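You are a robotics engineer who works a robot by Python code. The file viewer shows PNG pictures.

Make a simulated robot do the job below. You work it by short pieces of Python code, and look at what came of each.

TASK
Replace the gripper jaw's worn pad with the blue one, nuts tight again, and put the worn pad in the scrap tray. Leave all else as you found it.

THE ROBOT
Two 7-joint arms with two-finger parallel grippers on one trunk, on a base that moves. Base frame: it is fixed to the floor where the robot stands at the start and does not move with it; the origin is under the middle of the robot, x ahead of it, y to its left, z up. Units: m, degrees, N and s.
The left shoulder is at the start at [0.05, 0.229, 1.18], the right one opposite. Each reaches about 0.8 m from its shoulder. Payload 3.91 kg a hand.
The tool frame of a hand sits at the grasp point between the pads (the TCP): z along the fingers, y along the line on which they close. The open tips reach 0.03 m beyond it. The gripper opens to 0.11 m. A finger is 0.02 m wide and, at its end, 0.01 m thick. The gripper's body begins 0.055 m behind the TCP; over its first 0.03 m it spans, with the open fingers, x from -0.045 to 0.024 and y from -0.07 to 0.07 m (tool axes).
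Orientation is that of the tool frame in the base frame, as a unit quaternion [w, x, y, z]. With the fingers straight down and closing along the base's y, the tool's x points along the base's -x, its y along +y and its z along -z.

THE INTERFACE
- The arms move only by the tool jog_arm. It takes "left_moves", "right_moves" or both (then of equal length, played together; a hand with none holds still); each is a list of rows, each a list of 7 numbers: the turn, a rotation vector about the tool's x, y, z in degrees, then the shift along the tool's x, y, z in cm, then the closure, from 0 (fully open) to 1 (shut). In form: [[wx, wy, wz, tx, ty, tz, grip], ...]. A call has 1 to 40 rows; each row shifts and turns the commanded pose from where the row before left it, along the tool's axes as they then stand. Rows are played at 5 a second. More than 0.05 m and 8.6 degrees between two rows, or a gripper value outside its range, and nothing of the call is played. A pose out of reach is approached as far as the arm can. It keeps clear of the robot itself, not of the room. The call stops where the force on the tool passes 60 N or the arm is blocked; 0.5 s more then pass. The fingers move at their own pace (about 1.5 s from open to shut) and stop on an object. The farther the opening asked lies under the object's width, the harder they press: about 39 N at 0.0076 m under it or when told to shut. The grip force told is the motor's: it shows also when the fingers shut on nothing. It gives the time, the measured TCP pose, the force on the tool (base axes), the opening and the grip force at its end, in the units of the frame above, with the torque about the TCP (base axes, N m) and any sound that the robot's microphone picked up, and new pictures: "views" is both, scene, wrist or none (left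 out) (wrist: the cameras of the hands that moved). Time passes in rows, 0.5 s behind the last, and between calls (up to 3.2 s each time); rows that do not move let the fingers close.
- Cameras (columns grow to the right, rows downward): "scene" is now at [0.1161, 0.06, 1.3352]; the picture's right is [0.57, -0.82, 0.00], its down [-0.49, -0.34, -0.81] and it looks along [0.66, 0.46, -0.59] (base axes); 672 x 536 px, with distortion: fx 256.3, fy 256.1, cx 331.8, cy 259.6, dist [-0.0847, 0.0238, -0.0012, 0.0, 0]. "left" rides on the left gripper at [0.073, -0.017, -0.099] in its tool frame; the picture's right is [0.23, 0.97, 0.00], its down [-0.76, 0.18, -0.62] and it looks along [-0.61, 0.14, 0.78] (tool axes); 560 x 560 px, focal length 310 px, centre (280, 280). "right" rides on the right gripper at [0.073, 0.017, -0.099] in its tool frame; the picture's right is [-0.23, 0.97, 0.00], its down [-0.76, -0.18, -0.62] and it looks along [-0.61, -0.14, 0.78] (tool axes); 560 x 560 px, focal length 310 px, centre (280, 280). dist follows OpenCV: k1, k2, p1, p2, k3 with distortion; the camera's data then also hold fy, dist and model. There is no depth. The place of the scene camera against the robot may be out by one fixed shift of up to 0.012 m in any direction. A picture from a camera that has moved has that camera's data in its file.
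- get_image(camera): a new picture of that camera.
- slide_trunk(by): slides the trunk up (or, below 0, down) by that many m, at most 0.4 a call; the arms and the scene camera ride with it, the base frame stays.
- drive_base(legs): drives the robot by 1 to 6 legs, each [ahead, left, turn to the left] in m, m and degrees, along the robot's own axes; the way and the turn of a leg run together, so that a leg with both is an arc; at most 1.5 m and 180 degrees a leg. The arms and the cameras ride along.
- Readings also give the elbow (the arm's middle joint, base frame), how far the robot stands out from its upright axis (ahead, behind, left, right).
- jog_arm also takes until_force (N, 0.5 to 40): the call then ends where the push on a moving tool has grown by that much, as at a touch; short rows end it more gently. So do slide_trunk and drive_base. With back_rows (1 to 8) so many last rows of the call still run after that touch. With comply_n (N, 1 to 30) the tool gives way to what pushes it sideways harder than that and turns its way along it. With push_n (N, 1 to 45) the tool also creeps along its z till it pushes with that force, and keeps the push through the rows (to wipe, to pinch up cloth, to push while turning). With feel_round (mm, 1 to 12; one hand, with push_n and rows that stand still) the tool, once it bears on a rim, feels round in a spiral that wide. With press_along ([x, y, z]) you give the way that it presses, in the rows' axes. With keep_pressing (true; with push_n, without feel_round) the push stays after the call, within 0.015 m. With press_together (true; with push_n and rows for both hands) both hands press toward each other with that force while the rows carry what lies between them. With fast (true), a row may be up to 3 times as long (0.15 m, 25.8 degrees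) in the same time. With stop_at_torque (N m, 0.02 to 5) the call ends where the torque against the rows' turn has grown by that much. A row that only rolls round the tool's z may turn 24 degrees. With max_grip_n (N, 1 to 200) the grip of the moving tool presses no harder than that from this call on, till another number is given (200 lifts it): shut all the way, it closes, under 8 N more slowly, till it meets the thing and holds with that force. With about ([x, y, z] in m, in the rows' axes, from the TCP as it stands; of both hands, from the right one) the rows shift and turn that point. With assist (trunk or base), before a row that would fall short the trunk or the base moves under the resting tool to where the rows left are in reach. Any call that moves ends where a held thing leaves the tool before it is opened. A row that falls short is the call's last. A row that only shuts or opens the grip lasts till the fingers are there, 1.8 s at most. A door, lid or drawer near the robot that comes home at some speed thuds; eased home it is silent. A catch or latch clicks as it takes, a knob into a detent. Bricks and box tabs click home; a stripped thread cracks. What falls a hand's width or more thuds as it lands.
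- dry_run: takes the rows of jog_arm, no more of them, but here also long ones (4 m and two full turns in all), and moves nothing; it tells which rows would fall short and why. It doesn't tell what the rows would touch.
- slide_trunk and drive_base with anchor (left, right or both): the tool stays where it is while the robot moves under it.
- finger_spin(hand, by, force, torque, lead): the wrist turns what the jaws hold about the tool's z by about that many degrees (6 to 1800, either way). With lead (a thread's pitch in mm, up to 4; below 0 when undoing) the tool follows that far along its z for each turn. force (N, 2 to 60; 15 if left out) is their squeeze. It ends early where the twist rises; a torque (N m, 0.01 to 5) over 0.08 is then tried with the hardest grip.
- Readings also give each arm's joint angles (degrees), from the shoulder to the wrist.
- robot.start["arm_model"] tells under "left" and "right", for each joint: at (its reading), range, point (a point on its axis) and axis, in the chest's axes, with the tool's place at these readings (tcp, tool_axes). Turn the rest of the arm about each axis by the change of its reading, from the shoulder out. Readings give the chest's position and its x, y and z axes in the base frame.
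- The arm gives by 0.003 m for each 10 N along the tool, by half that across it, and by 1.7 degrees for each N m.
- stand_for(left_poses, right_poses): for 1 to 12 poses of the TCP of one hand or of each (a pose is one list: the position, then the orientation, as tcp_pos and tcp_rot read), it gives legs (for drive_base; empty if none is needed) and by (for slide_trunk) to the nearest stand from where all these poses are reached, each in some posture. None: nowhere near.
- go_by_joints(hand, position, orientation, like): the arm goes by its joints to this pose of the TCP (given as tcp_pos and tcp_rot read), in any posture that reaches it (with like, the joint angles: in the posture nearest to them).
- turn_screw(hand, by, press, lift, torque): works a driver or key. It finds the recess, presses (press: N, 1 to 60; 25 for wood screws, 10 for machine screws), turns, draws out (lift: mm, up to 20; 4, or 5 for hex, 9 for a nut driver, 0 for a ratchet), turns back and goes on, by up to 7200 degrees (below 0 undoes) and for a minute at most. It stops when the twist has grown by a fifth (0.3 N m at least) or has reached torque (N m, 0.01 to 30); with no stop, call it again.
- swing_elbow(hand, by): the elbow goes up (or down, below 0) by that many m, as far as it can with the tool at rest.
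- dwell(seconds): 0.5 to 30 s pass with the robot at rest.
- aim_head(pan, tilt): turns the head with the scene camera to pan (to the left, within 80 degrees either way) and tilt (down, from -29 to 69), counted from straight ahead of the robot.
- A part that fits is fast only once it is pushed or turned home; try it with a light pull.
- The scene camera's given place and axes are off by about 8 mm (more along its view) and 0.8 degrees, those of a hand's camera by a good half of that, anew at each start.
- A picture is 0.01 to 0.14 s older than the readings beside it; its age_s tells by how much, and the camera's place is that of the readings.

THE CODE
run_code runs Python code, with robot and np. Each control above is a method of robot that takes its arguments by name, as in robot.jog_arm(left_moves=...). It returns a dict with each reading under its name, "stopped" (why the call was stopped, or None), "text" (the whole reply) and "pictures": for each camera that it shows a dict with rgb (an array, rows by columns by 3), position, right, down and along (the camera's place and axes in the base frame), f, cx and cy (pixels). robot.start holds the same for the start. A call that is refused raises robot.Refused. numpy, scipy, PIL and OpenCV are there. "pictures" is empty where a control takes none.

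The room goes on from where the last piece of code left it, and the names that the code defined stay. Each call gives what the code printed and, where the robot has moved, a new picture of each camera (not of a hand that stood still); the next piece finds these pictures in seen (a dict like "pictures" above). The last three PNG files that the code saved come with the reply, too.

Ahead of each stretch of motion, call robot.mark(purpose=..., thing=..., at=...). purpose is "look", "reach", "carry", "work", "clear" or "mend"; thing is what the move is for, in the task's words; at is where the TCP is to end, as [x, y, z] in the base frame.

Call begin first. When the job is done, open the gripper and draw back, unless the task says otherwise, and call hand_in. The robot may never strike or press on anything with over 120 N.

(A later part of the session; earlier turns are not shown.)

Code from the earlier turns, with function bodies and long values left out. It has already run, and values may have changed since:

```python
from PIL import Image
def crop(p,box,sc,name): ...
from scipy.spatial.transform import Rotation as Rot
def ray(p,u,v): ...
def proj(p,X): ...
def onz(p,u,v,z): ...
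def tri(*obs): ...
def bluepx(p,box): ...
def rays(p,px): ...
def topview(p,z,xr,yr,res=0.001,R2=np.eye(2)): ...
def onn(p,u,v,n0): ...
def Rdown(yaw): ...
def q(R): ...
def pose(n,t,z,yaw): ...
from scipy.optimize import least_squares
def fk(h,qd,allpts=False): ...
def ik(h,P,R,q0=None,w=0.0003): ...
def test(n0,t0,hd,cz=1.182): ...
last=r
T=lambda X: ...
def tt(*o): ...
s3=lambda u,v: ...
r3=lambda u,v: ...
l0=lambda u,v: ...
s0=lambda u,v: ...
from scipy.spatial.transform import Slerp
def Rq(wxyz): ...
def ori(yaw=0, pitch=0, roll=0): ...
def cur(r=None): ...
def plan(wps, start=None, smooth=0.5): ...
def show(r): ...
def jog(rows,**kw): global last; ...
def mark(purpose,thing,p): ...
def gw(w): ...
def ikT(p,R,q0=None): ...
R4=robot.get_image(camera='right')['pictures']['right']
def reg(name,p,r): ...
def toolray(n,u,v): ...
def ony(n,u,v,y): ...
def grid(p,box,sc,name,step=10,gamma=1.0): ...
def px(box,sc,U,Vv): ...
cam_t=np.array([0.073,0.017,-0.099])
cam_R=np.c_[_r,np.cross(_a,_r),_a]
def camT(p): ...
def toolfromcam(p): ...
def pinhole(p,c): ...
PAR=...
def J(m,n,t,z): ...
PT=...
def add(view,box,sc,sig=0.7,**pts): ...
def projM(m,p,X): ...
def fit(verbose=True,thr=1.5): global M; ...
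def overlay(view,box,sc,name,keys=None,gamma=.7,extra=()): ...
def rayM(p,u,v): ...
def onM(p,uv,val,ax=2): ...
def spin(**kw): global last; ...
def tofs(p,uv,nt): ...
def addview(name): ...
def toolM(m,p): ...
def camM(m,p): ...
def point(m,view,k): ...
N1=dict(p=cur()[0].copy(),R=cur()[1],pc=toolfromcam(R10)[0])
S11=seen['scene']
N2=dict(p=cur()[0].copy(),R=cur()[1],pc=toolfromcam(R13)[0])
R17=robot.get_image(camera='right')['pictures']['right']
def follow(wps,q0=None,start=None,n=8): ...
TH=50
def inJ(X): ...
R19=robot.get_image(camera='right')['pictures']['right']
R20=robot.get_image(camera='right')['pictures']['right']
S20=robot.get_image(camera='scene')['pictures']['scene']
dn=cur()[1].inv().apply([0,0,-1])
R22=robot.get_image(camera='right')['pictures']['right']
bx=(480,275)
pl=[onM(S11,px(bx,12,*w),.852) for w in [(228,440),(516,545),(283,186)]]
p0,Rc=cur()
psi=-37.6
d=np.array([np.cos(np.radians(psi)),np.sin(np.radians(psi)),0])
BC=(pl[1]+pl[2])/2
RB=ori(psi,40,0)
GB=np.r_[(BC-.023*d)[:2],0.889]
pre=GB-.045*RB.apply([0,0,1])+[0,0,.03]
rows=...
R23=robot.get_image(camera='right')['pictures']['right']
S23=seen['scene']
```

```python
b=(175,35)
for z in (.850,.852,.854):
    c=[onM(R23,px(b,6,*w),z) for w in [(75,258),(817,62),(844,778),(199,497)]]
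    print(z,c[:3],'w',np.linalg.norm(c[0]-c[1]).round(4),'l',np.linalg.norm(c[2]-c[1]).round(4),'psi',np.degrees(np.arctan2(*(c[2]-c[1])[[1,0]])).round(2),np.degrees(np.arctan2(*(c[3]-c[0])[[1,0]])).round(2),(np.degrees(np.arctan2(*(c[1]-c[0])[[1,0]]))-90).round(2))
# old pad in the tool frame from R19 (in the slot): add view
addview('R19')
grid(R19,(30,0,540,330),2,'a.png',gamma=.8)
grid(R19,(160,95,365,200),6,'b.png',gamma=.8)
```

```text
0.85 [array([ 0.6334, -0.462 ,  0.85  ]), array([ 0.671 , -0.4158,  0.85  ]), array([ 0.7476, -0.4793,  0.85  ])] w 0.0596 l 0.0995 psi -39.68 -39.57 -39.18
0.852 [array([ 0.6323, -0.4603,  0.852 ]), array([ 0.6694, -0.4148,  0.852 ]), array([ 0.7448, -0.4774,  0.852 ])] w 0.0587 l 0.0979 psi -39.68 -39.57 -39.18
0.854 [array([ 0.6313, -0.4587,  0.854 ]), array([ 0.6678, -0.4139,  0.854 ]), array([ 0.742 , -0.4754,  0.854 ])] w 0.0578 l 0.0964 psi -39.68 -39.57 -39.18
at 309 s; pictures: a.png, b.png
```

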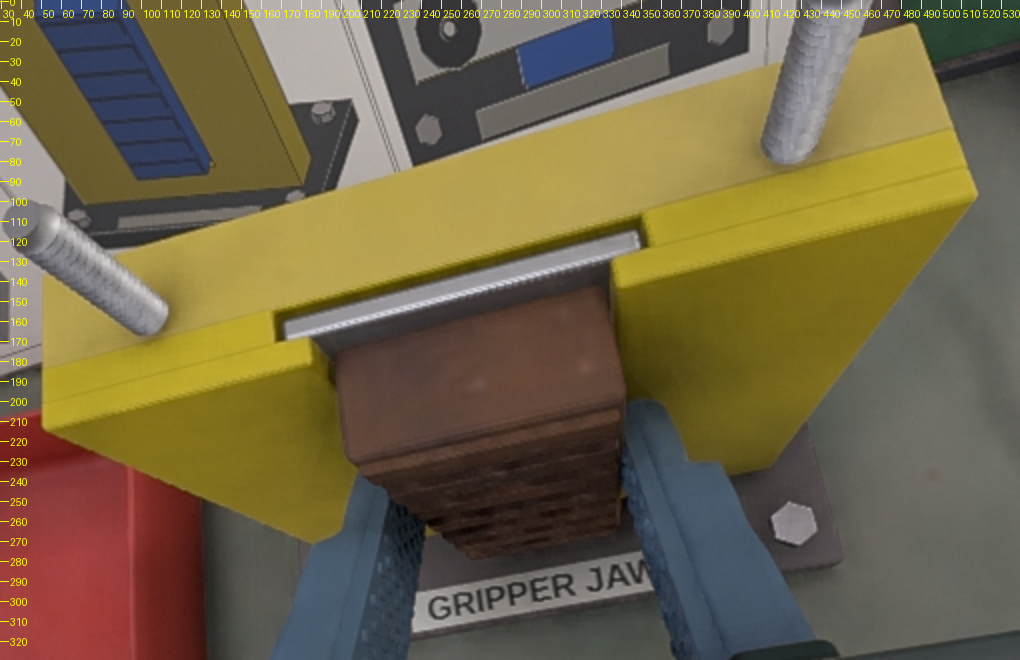

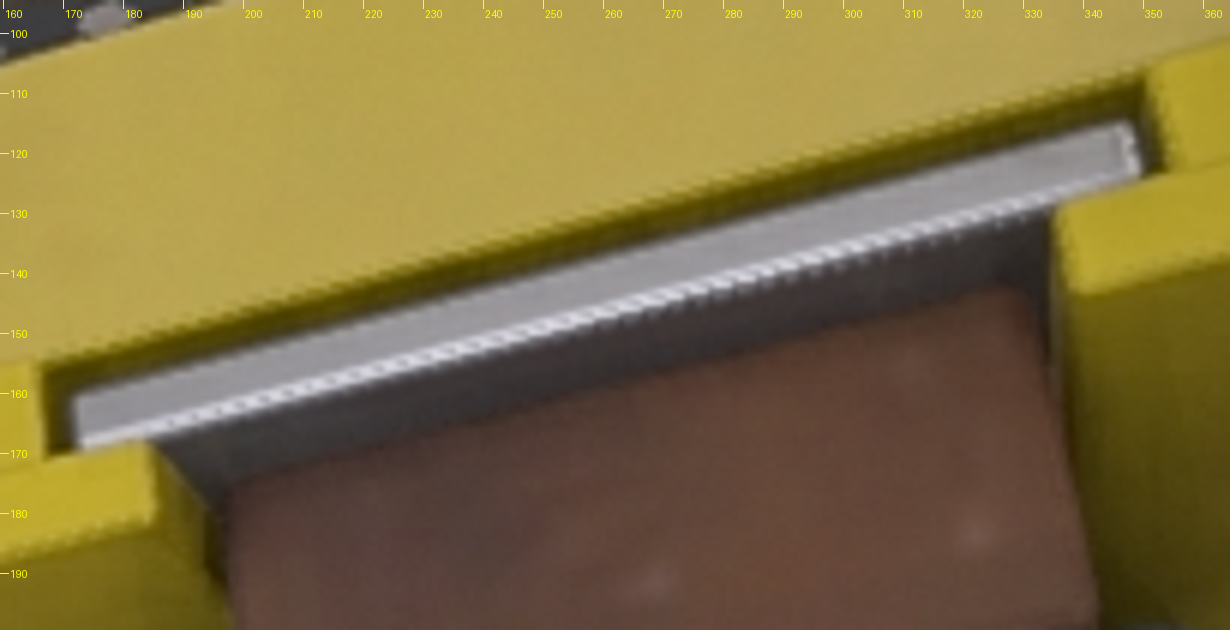

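```python
PAR.update(zp=(.9767,.002),pn=(.006,1),pt=(.004,.001),pww=(.029,1),pc=(0,.002))
PT.update(plFL=lambda m:J(m,m['pn'],m['pc']+m['pww'],m['zp']),plFR=lambda m:J(m,m['pn'],m['pc']-m['pww'],m['zp']),plBL=lambda m:J(m,m['pn']+m['pt'],m['pc']+m['pww'],m['zp']),plBR=lambda m:J(m,m['pn']+m['pt'],m['pc']-m['pww'],m['zp']))
add('R19',(160,95),6,.5,slBL=(41,363),slBR=(1146,69),slFL=(46,460),slFR=(1168,171),opBL=(150,438),opBR=(1057,203),opFL=(156,520),opFR=(1080,296),plBL=(73,398),plBR=(1131,120),plFL=(79,451),plFR=(1143,177))
add('R18',(175,80),8,.5,plBL=(124,456),plBR=(1246,150))
add('R19',(30,0),2,.8,yTL=(44,429),yTR=(977,197),yTBR=(916,24),scFR=(794,523),baseFR=(841,562))
fit()
tp19,tR19=toolM(M,R19); print(inJ(tp19),tR19.apply([0,0,1]),tR19.apply([0,1,0]))
```

```text
hx=-0.0030(0.2) hy=-0.0020(0.3) hz=0.0078(0.5) ha=-0.0084(1.3) hb=-0.0002(1.3) hc=0.0098(1.5) sx=0.0031(5.3) sy=-0.0087(5.7) sz=0.0141(4.2) sa=0.0075(9.5) sb=0.0090(8.7) sc=0.0048(5.3) hcx=0.0000(500.0) n0=0.7034(0.3) t0=0.0772(0.3) yaw=0.0027(1.9) zb=0.8606(1.0) bw=0.0884(0.3) bf=-0.0335(0.2) bb=0.0830(0.5) si=0.0130(0.2) sh=0.0047(0.5) lw=0.0499(0.2) lf=-0.0323(0.3) lb=-0.0191(0.2) jw=0.0742(0.3) zbar=0.9878(0.6) barf=0.0008(0.2) barb=0.0300(0.3) nn=0.0155(0.2) nt=0.0527(0.2) zn=1.0064(0.6) pw=0.0226(0.3) pf=-0.0150(0.4) pz=0.9715(1.0) pz0=0.8818(2.6) fa=0.0092(0.1) fz=0.0296(0.4) R3x=0.0002(0.6) R3y=-0.0003(0.6) R3z=0.0003(0.6) R3a=-0.0020(1.9) R3b=-0.0012(1.8) R3c=0.0000(1.7) R4x=-0.0002(0.4) R4y=0.0006(0.4) R4z=-0.0002(0.5) R4a=0.0011(1.6) R4b=0.0004(1.5) R4c=-0.0004(1.6) R5x=-0.0001(0.3) R5y=-0.0003(0.4) R5z=0.0002(0.5) R5a=0.0006(1.6) R5b=-0.0007(1.6) R5c=-0.0001(1.8) R8x=0.0003(0.3) R8y=-0.0007(0.3) R8z=0.0001(0.4) R8a=-0.0003(1.5) R8b=-0.0001(1.5) R8c=0.0008(1.5) zy=0.9773(0.6) zn8=1.0110(0.8)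 R12x=0.0002(0.3) R12y=-0.0011(0.5) R12z=-0.0010(0.4) R12a=-0.0010(1.7) R12b=-0.0016(1.6) R12c=-0.0014(1.5) R11x=0.0000(0.3) R11y=0.0011(0.5) R11z=-0.0002(0.5) R11a=0.0005(1.8) R11b=-0.0007(1.7) R11c=-0.0001(1.9) zs=1.0016(0.6) R14x=0.0003(0.3) R14y=0.0004(0.3) R14z=-0.0001(0.4) R14a=-0.0003(1.7) R14b=0.0003(1.8) R14c=0.0003(1.5) R18x=-0.0007(0.4) R18y=0.0001(0.3) R18z=-0.0001(0.4) R18a=-0.0010(1.5) R18b=0.0002(1.8) R18c=0.0004(1.5) s0=0.0051(0.1) s1=0.0111(0.1) sw=0.0304(0.1) ow=0.0246(0.1) yb=0.0304(0.2) R19x=-0.0002(0.4) R19y=0.0002(0.3) R19z=0.0010(0.4) R19a=-0.0008(1.6) R19b=0.0001(1.8) R19c=0.0002(1.5) zp=0.9766(1.4) pn=0.0058(1.0) pt=0.0033(0.2) pww=0.0291(0.5) pc=-0.0001(0.2)
R5 fLb [1.  2.2]
R8 padR [ 0.6 -2.2]
R8 padL [-0.9  2.8]
R12 yTR [ 0.5 -2.1]
R12 fRa [-2.2 -0.6]
R11 padR [-1.2 -1.9]
R19 baseFR [ 1.6 -0.7]
[-0.0303 -0.      0.9502] [ 0.7666  0.0009 -0.6421] [ 0.0027 -1.      0.0018]
at 309 s; pictures: none, as the robot has not moved
```

```python
c=[onM(R23,px((175,35),6,*w),.8522) for w in [(75,258),(817,62),(844,778)]]
psi=-39.55; d=np.array([np.cos(np.radians(psi)),np.sin(np.radians(psi)),0])
RB=ori(psi,40,0); GB=np.r_[((c[0]+c[1])/2+.0264*d)[:2],0.890]; print(GB)
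mark("reach","blue pad",GB)
rows=plan([(GB+[0,0,.02]-.006*d,RB,gw(.062),.09),(GB,RB,gw(.062),.05)],start=toolM(M,R23),smooth=.4)
r=jog(rows)
R24=robot.get_image(camera='right')['pictures']['right']; reg('R24',R24,last); print(toolfromcam(R24)[0])
grid(R24,(160,105,365,290),6,'a.png',gamma=.7)
```

```text
[ 0.6711 -0.4542  0.89  ]
t 311.4 stop None | p [ 0.6724 -0.4561  0.89  ] z [ 0.4903 -0.417  -0.7653] y [ 0.6425  0.7663 -0.006 ] | F [ 0.1  0.  -0.2] M [ 0.01  0.02 -0.02] w 0.0625 gf 0.1 q [113.5, 113.1, -130.9, 97.2, -142.7, 55.5, -105.0]
    ["right joints allow a turn about the tool's z of: [320.0, -80.0]"]
[ 0.6719 -0.4564  0.889 ]
at 311 s; pictures: scene, right, a.png
```

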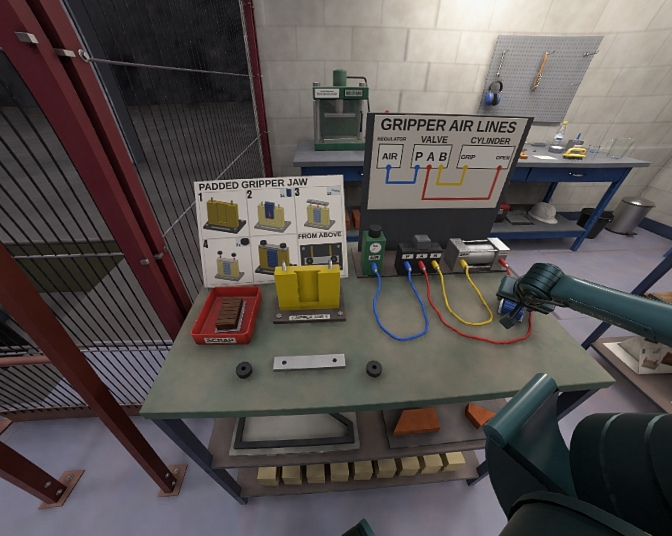

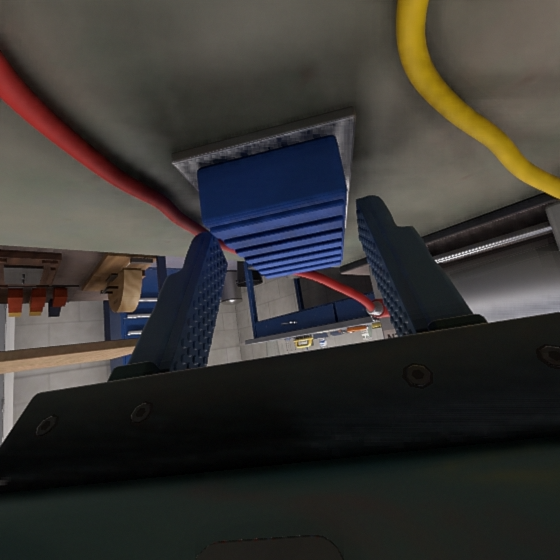

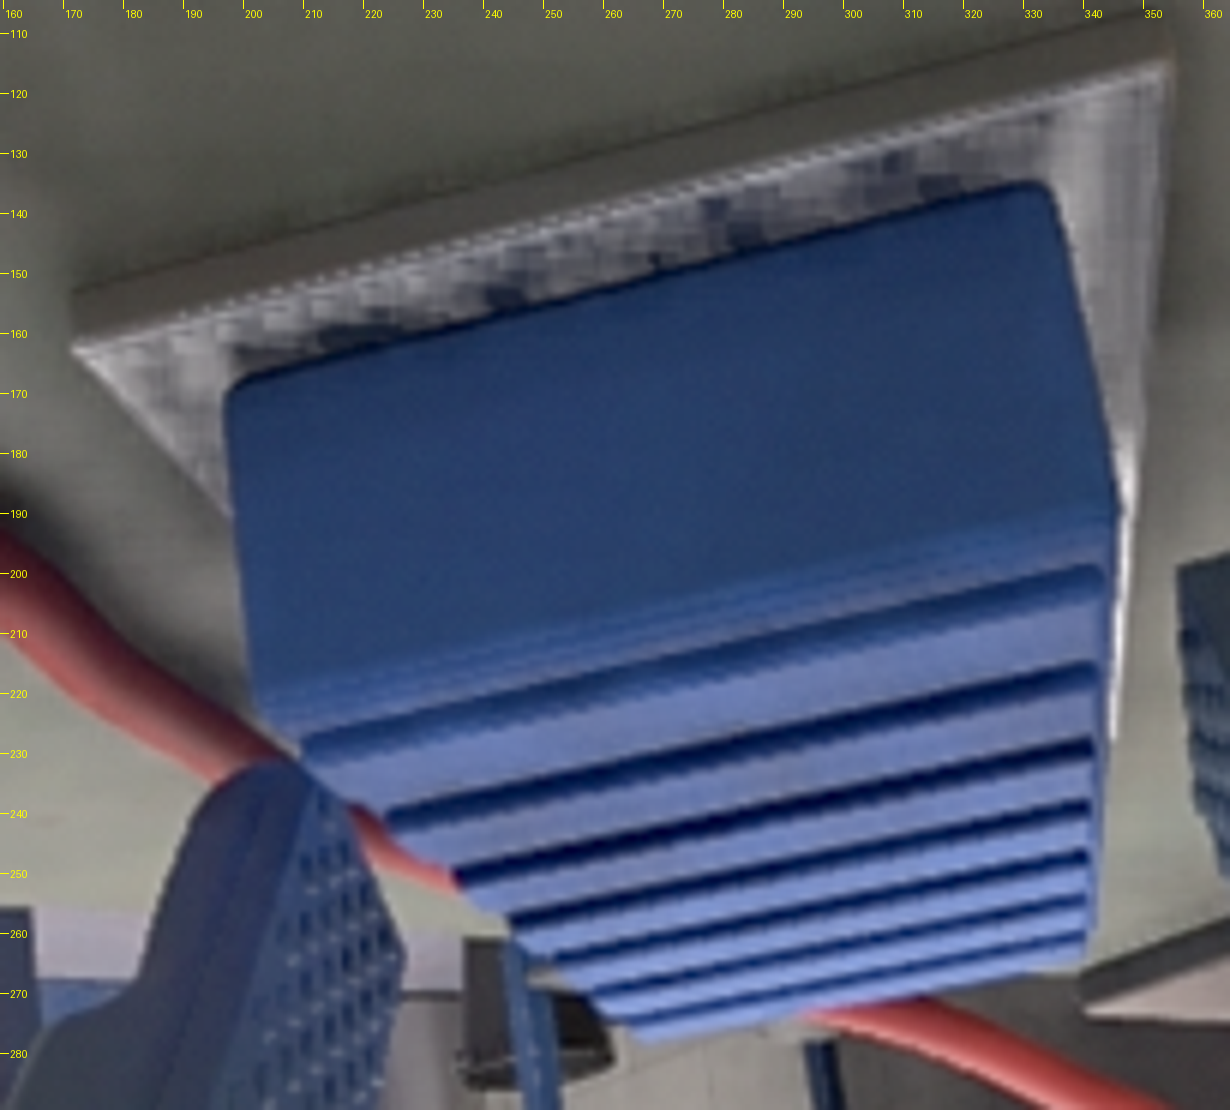

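```python
R0P=ori(0,TH,180)
def handray(u,v):
    # ray in a frame fixed to the hand: origin TCP, axes = (toward jaw, left, up) when inserting
    o=cam_t+cam_R@np.array([M['hx'],M['hy'],M['hz']]); C=cam_R@Rot.from_rotvec([M['ha'],M['hb'],M['hc']]).as_matrix()
    d=C@[(u-280)/310.2,(v-280)/310.2,1]; return R0P.apply(o),R0P.apply(d)
def hplane(uv,val,ax):
    o,d=handray(*uv); return o+d*(val-o[ax])/d[ax]
def edge(a,b,w=.0582):
    z=least_squares(lambda z:np.linalg.norm(hplane(a,z[0],2)-hplane(b,z[0],2))-w,[.026],x_scale=.01,xtol=1e-12,gtol=1e-14).x[0]
    A,B=hplane(a,z,2),hplane(b,z,2); return (A+B)/2,np.degrees(np.arctan2(-(A-B)[0],(A-B)[1]))
b=(160,105)
print('old front',edge(px(b,6,79,391),px(b,6,1143,118)),'back',edge(px(b,6,74,338),px(b,6,1131,60)))
print('new front',edge(px(b,6,71,348),px(b,6,1170,63)))
for nm,pts in (('old',[(634,1049),(1066,966)]),('new',[(640,1042),(1088,955)])): print(nm,'far rib',[hplane(px(b,6,*w),-.067,2) for w in pts])
print('side edge new',[hplane(px(b,6,*w),.0375,0) for w in [(71,348),(229,520),(1170,63),(1116,738)]])
print('side edge old',[hplane(px(b,6,*w),.0361,0) for w in [(79,391),(233,555),(1143,118),(1113,570)]])
```

```text
old front (array([ 0.0362, -0.0001,  0.0262]), np.float64(-0.03394611308974763)) back (array([ 0.0395, -0.0001,  0.0263]), np.float64(0.07471478697103198))
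new front (array([ 0.0366, -0.0013,  0.0293]), np.float64(-0.093506340449443))
old far rib [array([ 0.0143,  0.0222, -0.067 ]), array([ 0.0143, -0.0213, -0.067 ])]
new far rib [array([ 0.0149,  0.0215, -0.067 ]), array([ 0.0149, -0.0236, -0.067 ])]
side edge new [array([0.0375, 0.0283, 0.0282]), array([0.0375, 0.0287, 0.0077]), array([ 0.0375, -0.0307,  0.028 ]), array([ 0.0375, -0.0309, -0.0716])]
side edge old [array([0.0361, 0.0289, 0.0264]), array([0.0361, 0.0294, 0.0058]), array([ 0.0361, -0.0292,  0.0264]), array([ 0.0361, -0.0291, -0.0274])]
at 311 s; pictures: none, as the robot has not moved
```

```python
u_=RB.inv().apply([0,0,1])
r=jog([[0,0,0,*(u_*.05+[0,.12,0]),gw(.056)],[0,0,0,0,0,0,1],[0,0,0,0,0,0,1]])
R25=robot.get_image(camera='right')['pictures']['right']; reg('R25',R25,last)
assert 0.043<r['right_grip_width']<0.05
# reference for the insertion: TCP so that the plate is mid-slot
aF=.0371; yj=np.degrees(M['yaw']); RP=ori(yj,TH,180)
nT=(M['s0']+M['s1'])/2-(aF+M['pt']/2); zEntry=M['zy']+.1-.0293
UP=J(M,nT,0,zEntry+.02); print(UP,zEntry)
mark("carry","blue pad",UP)
p0,Rc=cur()
rows=plan([(p0+[0,0,.04],Rc,1,.1),((.655,-.38,1.0),ori(-30,41,35),1,.16,42),((.655,-.17,1.07),ori(-14,45,110),1,.16,42),((.655,.04,1.085),RP,1,.16,42),(UP,RP,1,.08)])
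print(len(rows),robot.dry_run(right_moves=rows)['text'])
```

```text
t 312.3 stop None | p [ 0.6737 -0.4554  0.8911] z [ 0.4918 -0.415  -0.7655] y [ 0.6405  0.7679 -0.0048] | F [-0.1 -0.9 -1. ] M [ 0.03  0.02 -0.04] w 0.0467 gf 39.1 q [109.8, 112.1, -128.3, 97.6, -141.7, 55.0, -103.6]
    ["right joints allow a turn about the tool's z of: [320.0, -80.0]"]
[0.6727 0.0771 1.068 ] 1.048036670929535
26 every row is in reach
at 312 s; pictures: scene, right
```

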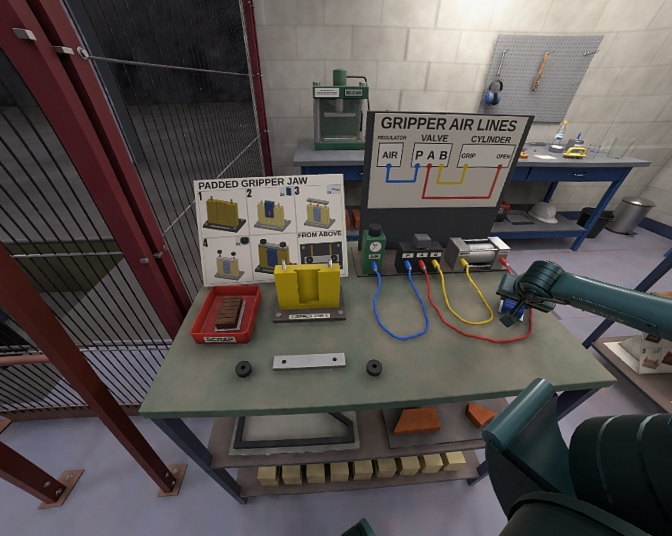

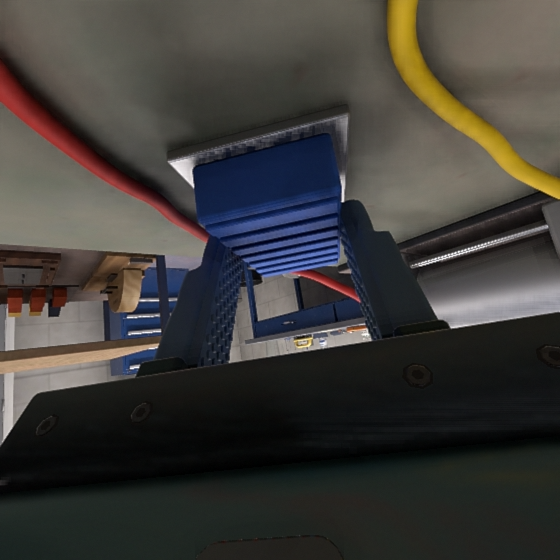

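```python
r=jog(rows)
R26=robot.get_image(camera='right')['pictures']['right']; reg('R26',R26,last); print(toolfromcam(R26)[0])
grid(R26,(155,100,430,330),5,'a.png',gamma=.7)
grid(R25,(160,100,365,285),6,'b.png',gamma=.7)
grid(R26,(160,100,365,285),6,'c.png',gamma=.7)
```

```text
t 318.1 stop None | p [0.6735 0.0781 1.0687] z [ 0.7677 -0.0005 -0.6408] y [ 0.0021 -1.      0.0032] | F [ 0.4  0.  -2.7] M [0.01 0.06 0.  ] w 0.0467 gf 38.5 q [110.7, 44.0, -112.6, 117.1, -130.2, 86.1, 104.3]
    ["right joints allow a turn about the tool's z of: [100.0, -290.0]"]
[0.6745 0.0783 1.0692]
at 318 s; pictures: scene, right, a.png, b.png, c.png
```

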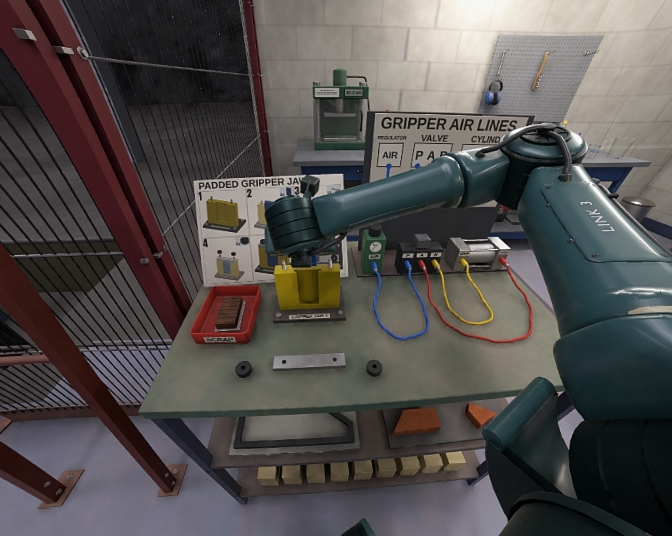

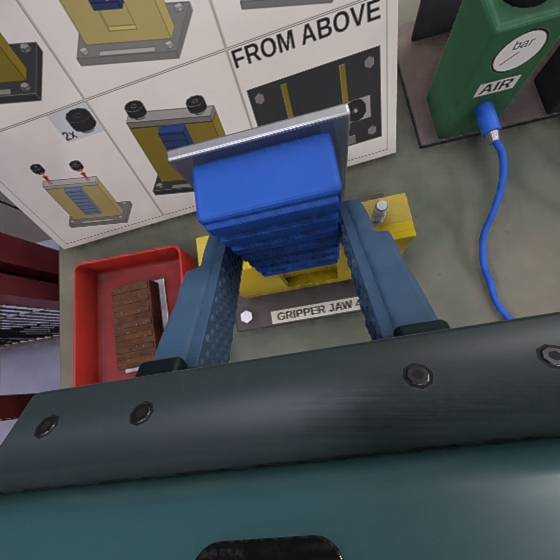

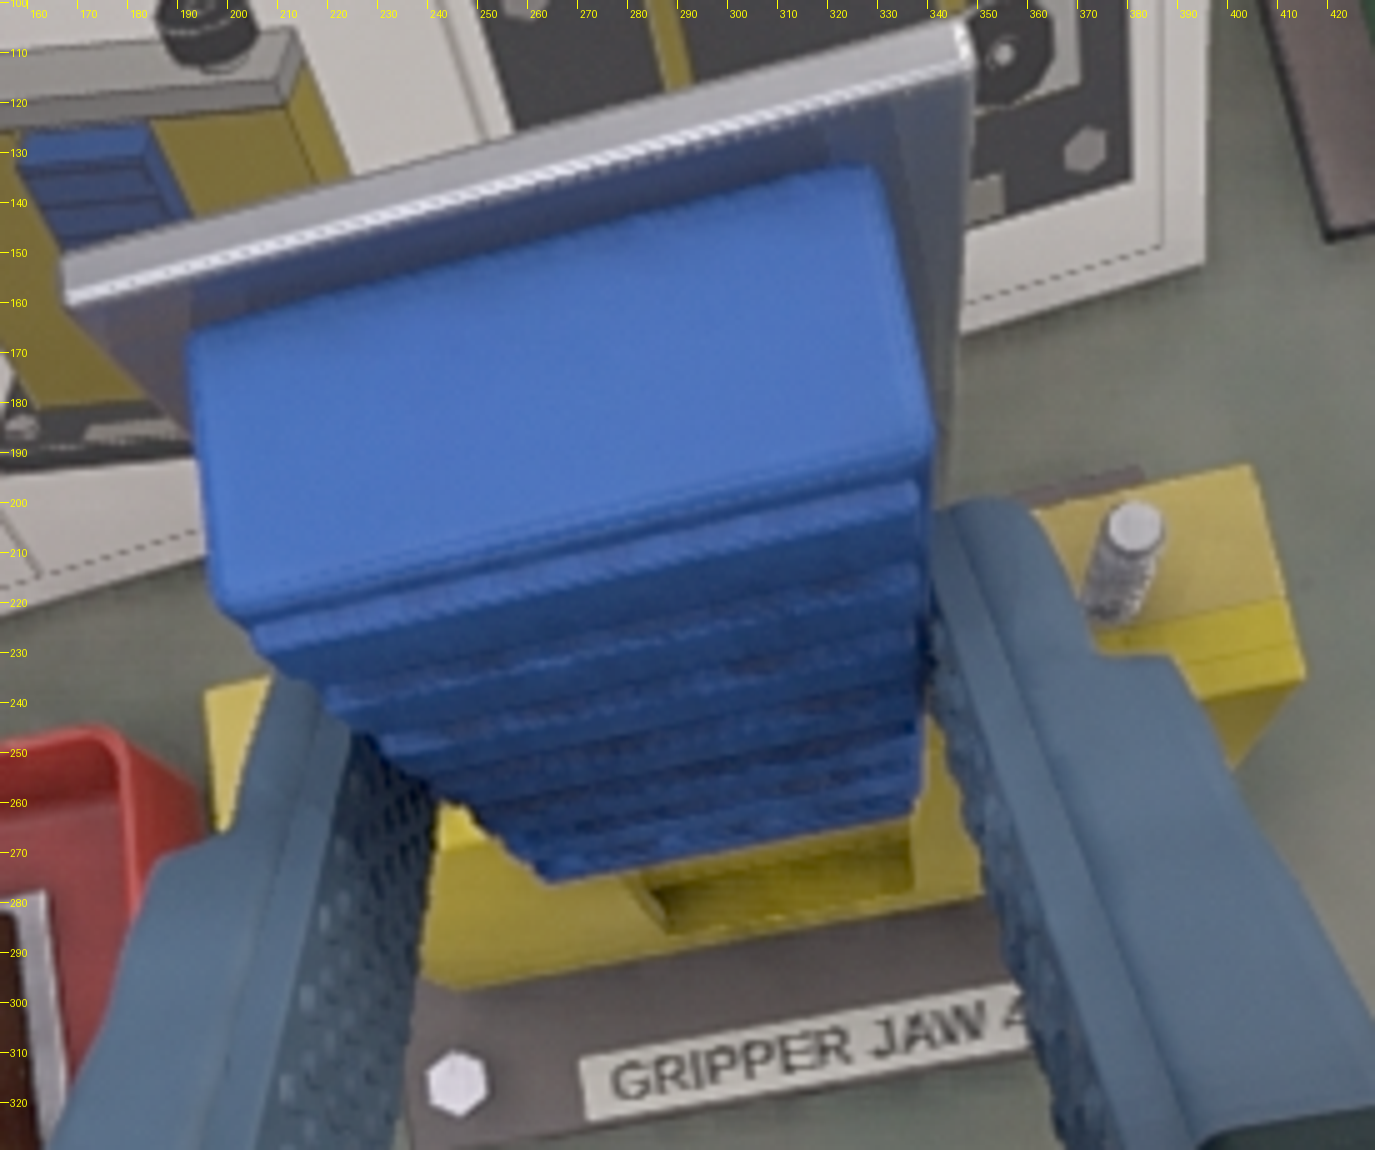

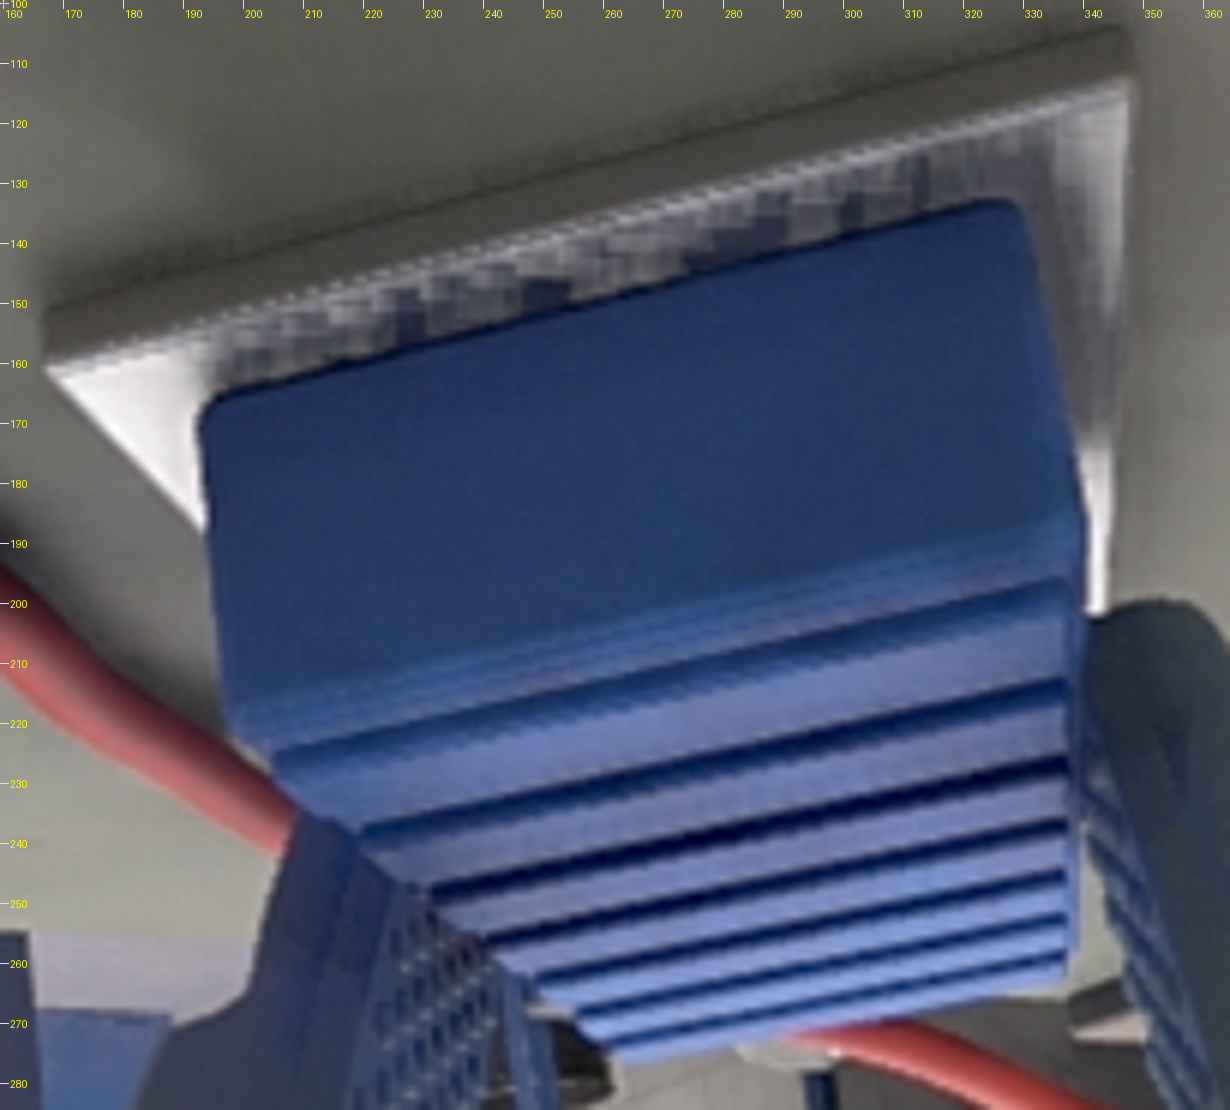

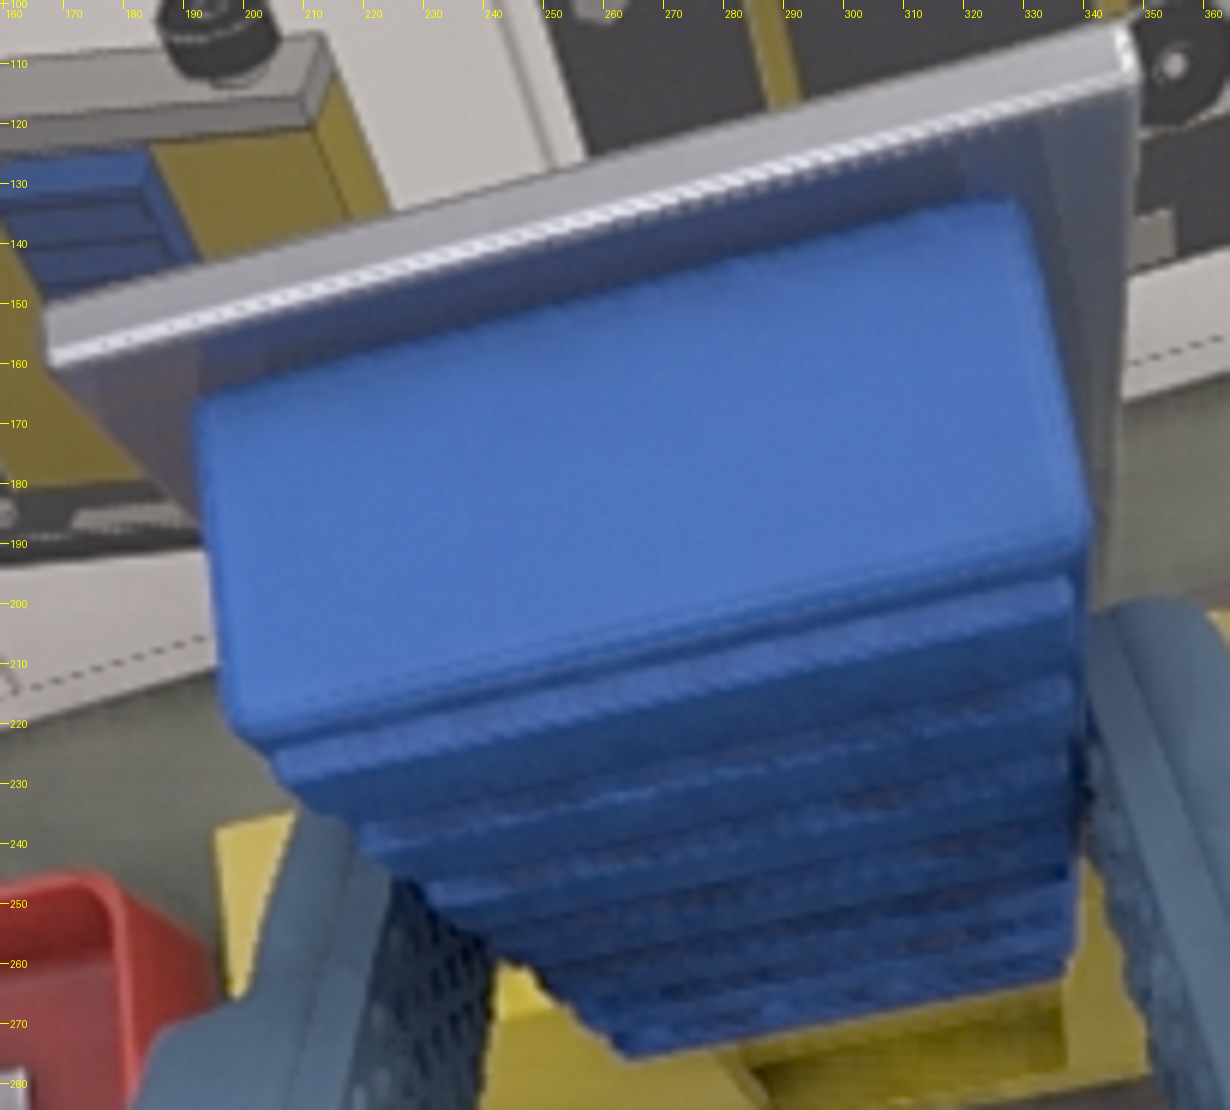

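```python
def locate(p,obs,sp=.001,sr=.002):
    # obs: list of (point name, pixel); returns refined tool pose in the table frame
    tp0,tR0=toolfromcam(p); ho=cam_t+cam_R@np.array([M['hx'],M['hy'],M['hz']]); hC=cam_R@Rot.from_rotvec([M['ha'],M['hb'],M['hc']]).as_matrix()
    def pose(x): return tp0+x[:3],Rot.from_rotvec(x[3:])*tR0
    def res(x):
        tp,tR=pose(x); o=tp+tR.apply(ho); C=tR.as_matrix()@hC
        return np.r_[np.concatenate([(pinhole(p,(PT[k](M)-o)@C)-np.array(uv))/.6 for k,uv in obs]),x[:3]/sp,x[3:]/sr]
    s=least_squares(res,np.zeros(6),x_scale=.001); print('resid px',(s.fun[:-6]*.6).round(1),'corr',s.x); return pose(s.x)
b=(155,100)
tp,tR=locate(R26,[(k,px(b,5,*w)) for k,w in dict(studR=(1135,524),yTBR=(1251,465),yTR=(1307,679),yTBL=(204,691),scFL=(456,1083),lBL=(579,1058),lFL=(589,1121)).items()])
b=(160,100)
eF,yw=edge(px(b,6,49,365),px(b,6,1137,76)); eB,_=edge(px(b,6,44,311),px(b,6,1125,24)); print('front',eF,yw,'back',eB)
far=[hplane(px(b,6,*w),-.067+.0035,2) for w in [(626,1060),(1066,974)]]; print('far',far)
Hf=tR*R0P.inv()
print('hand tilt',np.degrees(Hf.as_rotvec()))
top=np.array([(eF[0]+eB[0])/2,(eF[1]+eB[1])/2,eF[2]]); 
print('top',inJ(tp+Hf.apply(top)),'bottom',inJ(tp+Hf.apply(top-[0,0,.0995])),'slot mid',(M['s0']+M['s1'])/2)
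```

```text
resid px [ 0.1  0.4 -0.2 -0.4 -0.3 -0.2  0.3 -0.   0.4  0.3  0.1  0.2 -0.1  0.1] corr [-0.001  -0.0003 -0.0011 -0.0007  0.0012  0.0008]
front [ 0.0381 -0.0001  0.029 ] 0.17950748002147868 back [ 0.0412 -0.0001  0.0291]
far [array([ 0.0156,  0.022 , -0.0635]), array([ 0.0156, -0.0216, -0.0635])]
hand tilt [-0.1401 -0.2493  0.2448]
top [0.0096 0.0009 1.0973] bottom [0.01   0.0007 0.9978] slot mid 0.00814253631102319
at 318 s; pictures: none, as the robot has not moved
```

```python
aM=top[0]-.0002; nT=(M['s0']+M['s1'])/2-aM; zEntry=M['zy']+.0995-top[2]; zSeat=M['zp']-top[2]; print(nT,zEntry,zSeat)
mark("work","blue pad",J(M,nT,0,zSeat))
r=jog(plan([(J(M,nT,0,zEntry+.004),RP,1,.03)],start=(tp,tR),smooth=.3))
R27=robot.get_image(camera='right')['pictures']['right']; reg('R27',R27,last); print(toolfromcam(R27)[0])
overlay('R27',(155,100,445,330),5,'a.png',keys=['studR','yTBR','yTR','yTBL','scFL','lBL','lFL'])
```

```text
-0.03127485290937693 1.0477886184412193 0.9475726796581425
t 319.5 stop None | p [0.6716 0.0769 1.0521] z [ 0.7661 -0.0011 -0.6427] y [-0.003  -1.     -0.0018] | F [ 0.5  0.8 -3.2] M [0.   0.1  0.01] w 0.0467 gf 38.7 q [108.6, 44.0, -113.3, 117.4, -132.3, 85.7, 106.1]
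    ["right joints allow a turn about the tool's z of: [100.0, -290.0]"]
[0.6724 0.0783 1.0527]
at 319 s; pictures: scene, right, a.png
```

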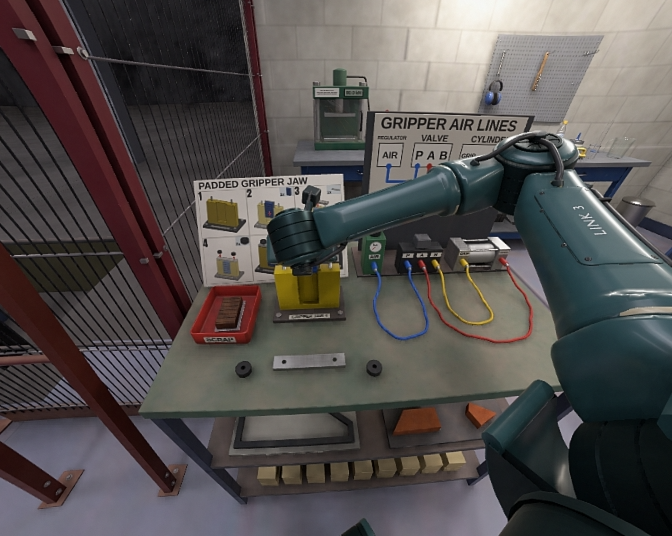

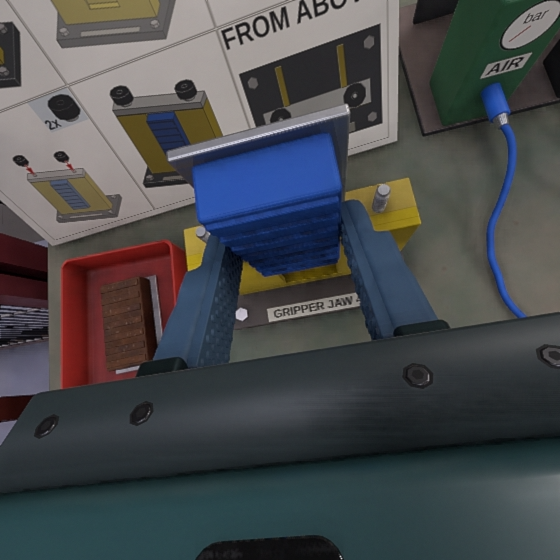

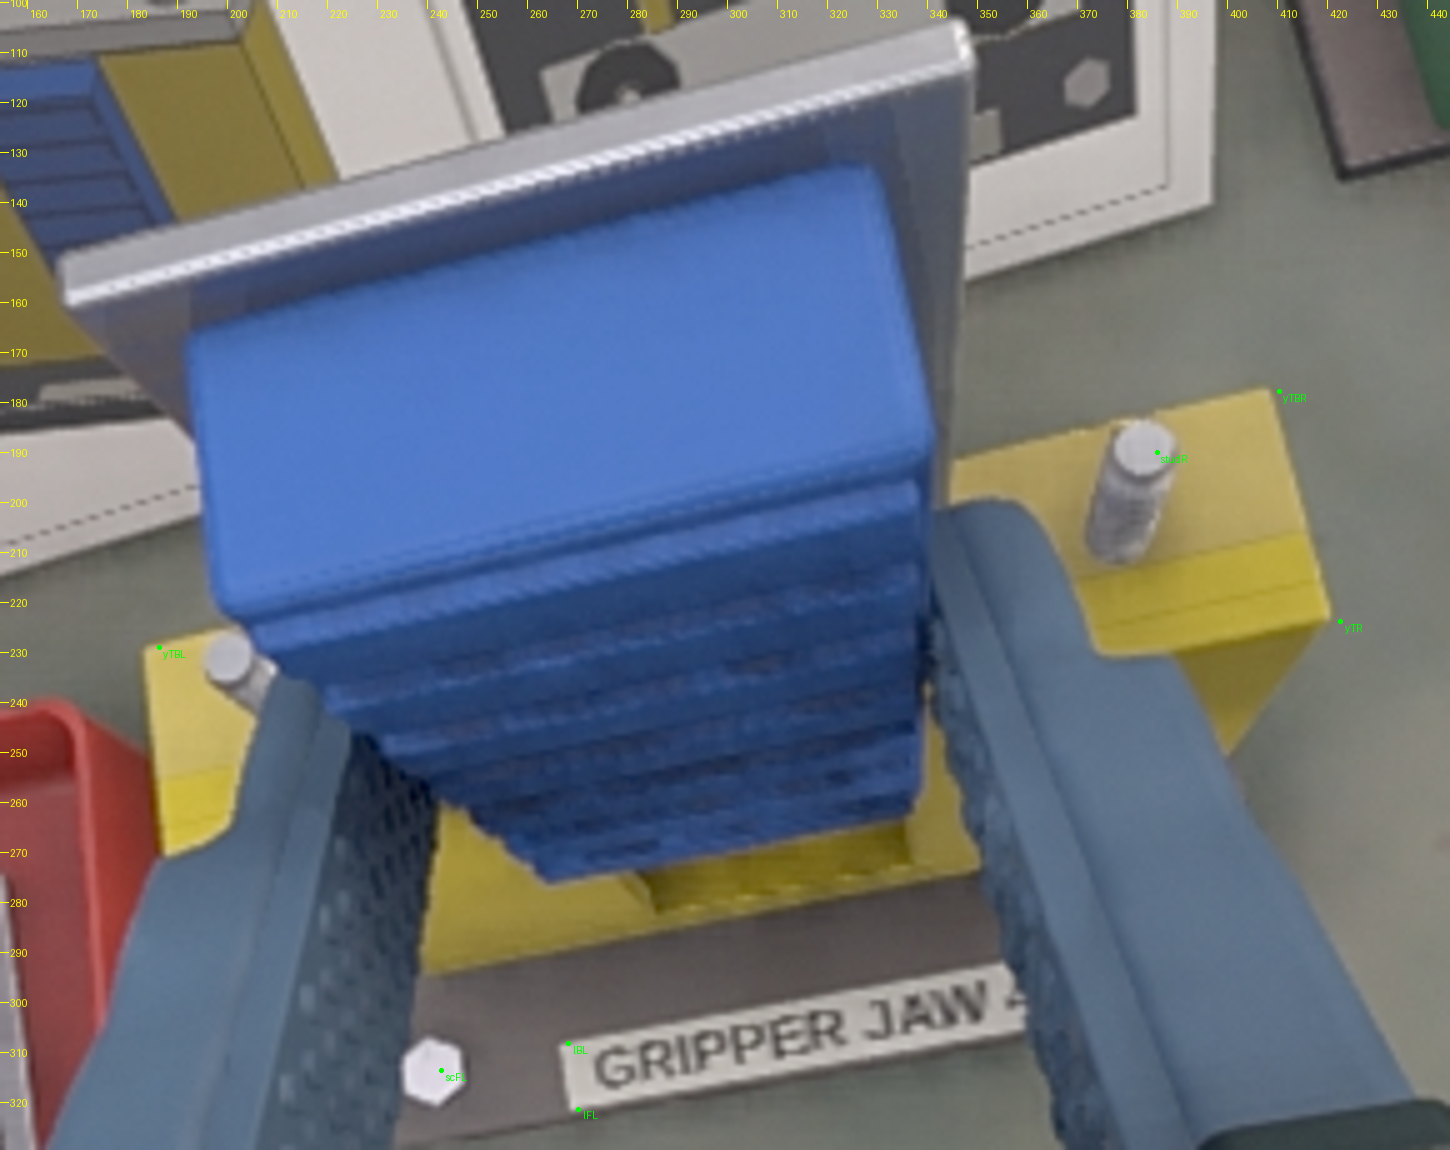

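```python
b=(155,100)
tp,tR=locate(R27,[(k,px(b,5,*w)) for k,w in dict(studR=(1143,447),studL=(229,661),yTBR=(1268,387),yTR=(1331,615),yTBL=(143,647),scFL=(433,1072),lBL=(560,1044),lFL=(570,1111)).items()])
Hf=tR*R0P.inv(); print('hand tilt',np.degrees(Hf.as_rotvec()))
print('top',inJ(tp+Hf.apply(top)),'bottom',inJ(tp+Hf.apply(top-[0.0003,0,.0995])),'slot mid',(M['s0']+M['s1'])/2)
```

```text
resid px [ 0.3  0.2 -0.2 -0.7 -0.   0.  -0.2  0.6  0.4  0.   0.1 -0.1  0.1  0.
  0.1 -0.3] corr [-0.0002 -0.0014 -0.0012 -0.0002  0.     -0.0021]
hand tilt [ 0.1535 -0.0132 -0.0646]
top [ 0.0085 -0.0005  1.0806] bottom [ 0.0082 -0.0003  0.9811] slot mid 0.00814253631102319
at 319 s; pictures: none, as the robot has not moved
```

```python
dn=tR.inv().apply([0,0.003,-1])
rows=[[0,0,0,*(dn*.25),1]]*4+[[0,0,0,*(dn*.5),1]]*18+[[0,0,0,*(dn*.15),1]]*7
r=jog(rows,until_force=7)
R28=robot.get_image(camera='right')['pictures']['right']; reg('R28',R28,last); print(toolfromcam(R28)[0],zSeat)
overlay('R28',(150,90,380,300),5,'a.png',keys=['slBL','slBR','slFL','slFR','opFL','opFR'])
```

```text
t 325.8 stop stopped in row 29 (right hand): the force on the tool changed by as much as was asked; the commanded pose now lies on the row's line, as far along as the tool got | p [0.6713 0.0782 0.9462] z [ 0.7665 -0.0001 -0.6422] y [-0.0009 -1.     -0.0008] | F [ 0.4 -0.2  0.7] M [0.02 0.08 0.06] w 0.0467 gf 39.0 q [95.1, 40.6, -119.3, 113.0, -146.6, 81.2, 116.1]
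    ["right joints allow a turn about the tool's z of: [80.0, -300.0]", "stopped in row 29 (right hand): the force on the tool changed by as much as was asked; the commanded pose now lies on the row's line, as far along as the tool got"]
[0.6719 0.0762 0.947 ] 0.9475726796581425
at 326 s; pictures: scene, right, a.png
```

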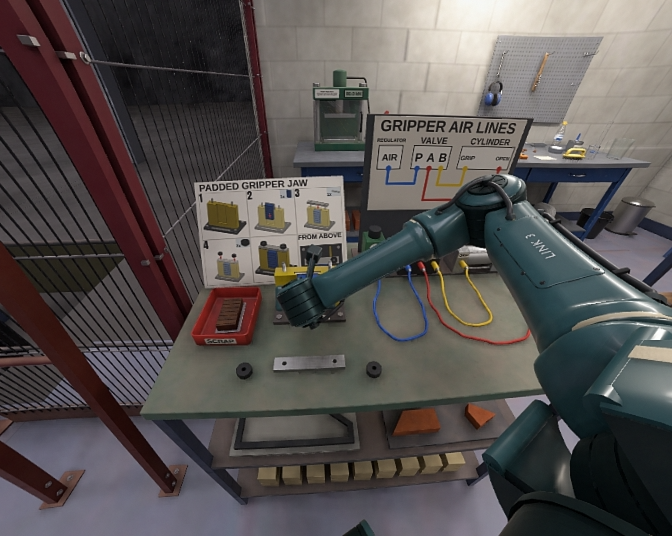

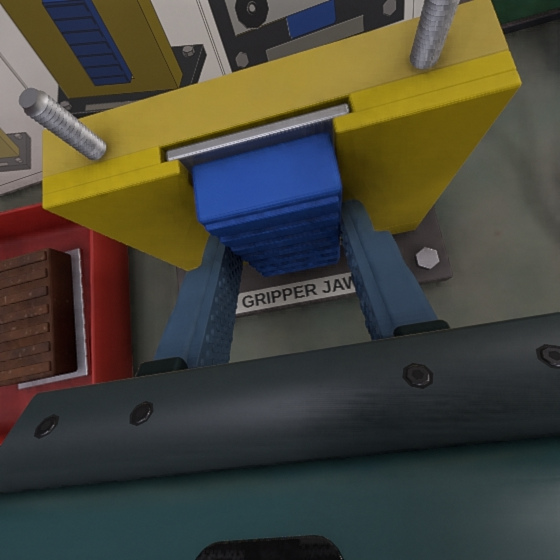

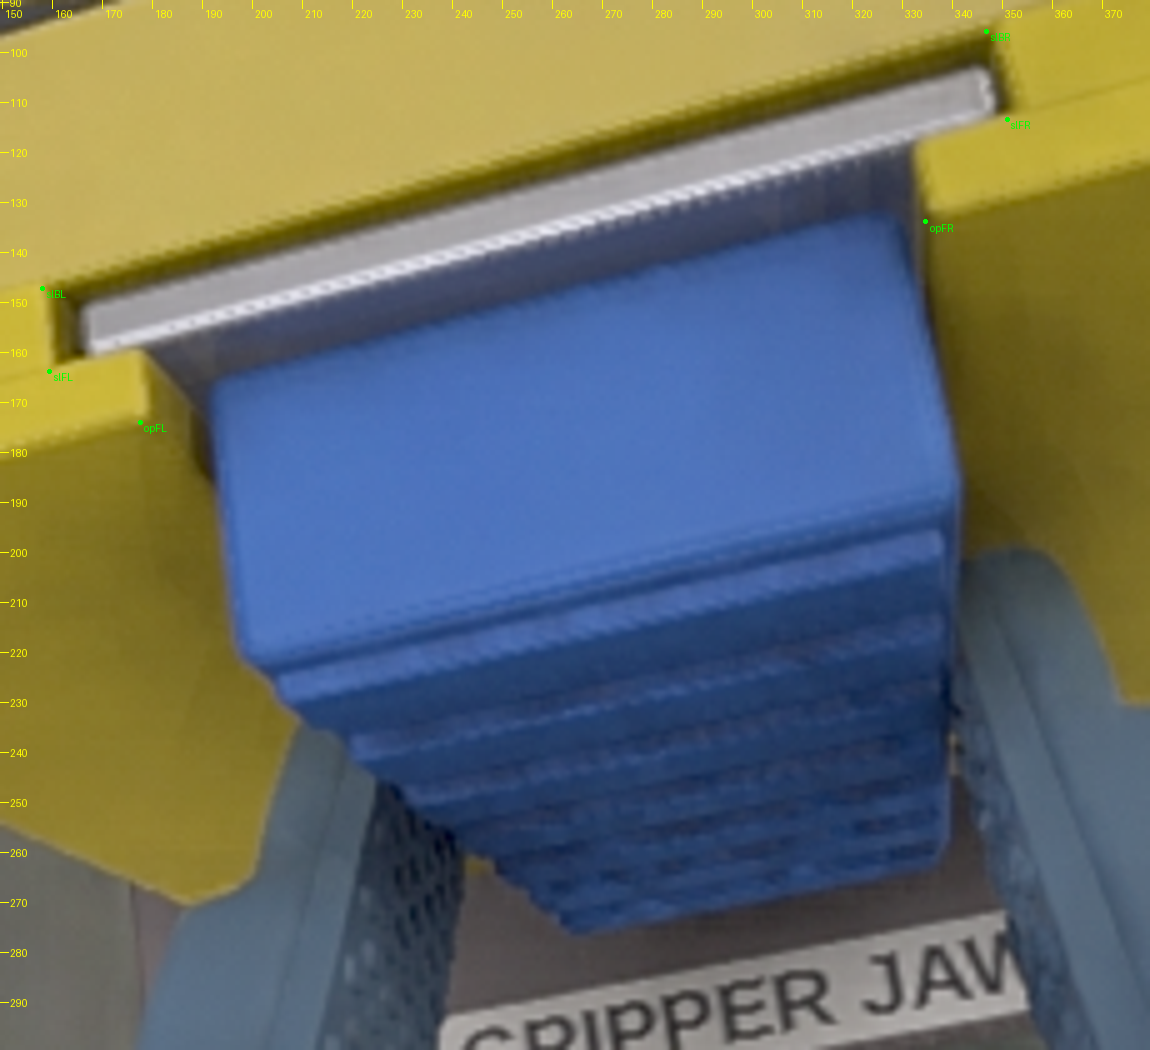

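```python
p0,Rc=cur(); zt_=Rc.apply([0,0,1])
mark("clear","blue pad",p0-.035*zt_)
r=jog([[0,0,0,0,0,0,gw(.062)]])
PBt=np.array([0.5558,0.0765,0.8797]); Rb=ori(-90)
mark("reach","clamp bar",PBt)
rows=plan([(p0-.035*zt_,Rc,gw(.062),.1),((.585,.077,.985),Slerp([0,1],Rot.concatenate([Rc,Rb]))(0.45),gw(.055),.15,42),(PBt+[0,0,.04],Rb,gw(.048),.15,42),(PBt+[0,0,.001],Rb,gw(.048),.06)])
print(len(rows),robot.dry_run(right_moves=rows)['text'])
r=jog(rows)
R29=robot.get_image(camera='right')['pictures']['right']; reg('R29',R29,last); print(toolfromcam(R29)[0])
a=grid(R17,(170,0,370,360),4,None,gamma=.7); b=grid(R29,(170,0,370,360),4,None,gamma=.7)
Image.fromarray(np.hstack([np.array(a),np.array(b)])).save('a.png')
```

```text
t 326.4 stop None | p [0.6713 0.0784 0.9461] z [ 0.7665 -0.0001 -0.6422] y [-0.0009 -1.     -0.0008] | F [ 0.3 -0.  -0.1] M [ 0.01  0.   -0.02] w 0.0625 gf 0.1 q [95.1, 40.6, -119.3, 113.0, -146.6, 81.2, 116.0]
    ["right joints allow a turn about the tool's z of: [80.0, -300.0]"]
20 every row is in reach
t 330.9 stop None | p [0.5563 0.0778 0.8815] z [ 0.0012  0.0055 -1.    ] y [1.     0.0036 0.0012] | F [-0.3 -0.4 -0.2] M [-0.   -0.01 -0.01] w 0.0478 gf 0.0 q [98.5, 39.5, -123.5, 107.4, -92.0, 61.0, 3.8]
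    ["right joints allow a turn about the tool's z of: [170.0, -170.0]"]
[0.5573 0.0763 0.8811]
at 331 s; pictures: scene, right, a.png
```

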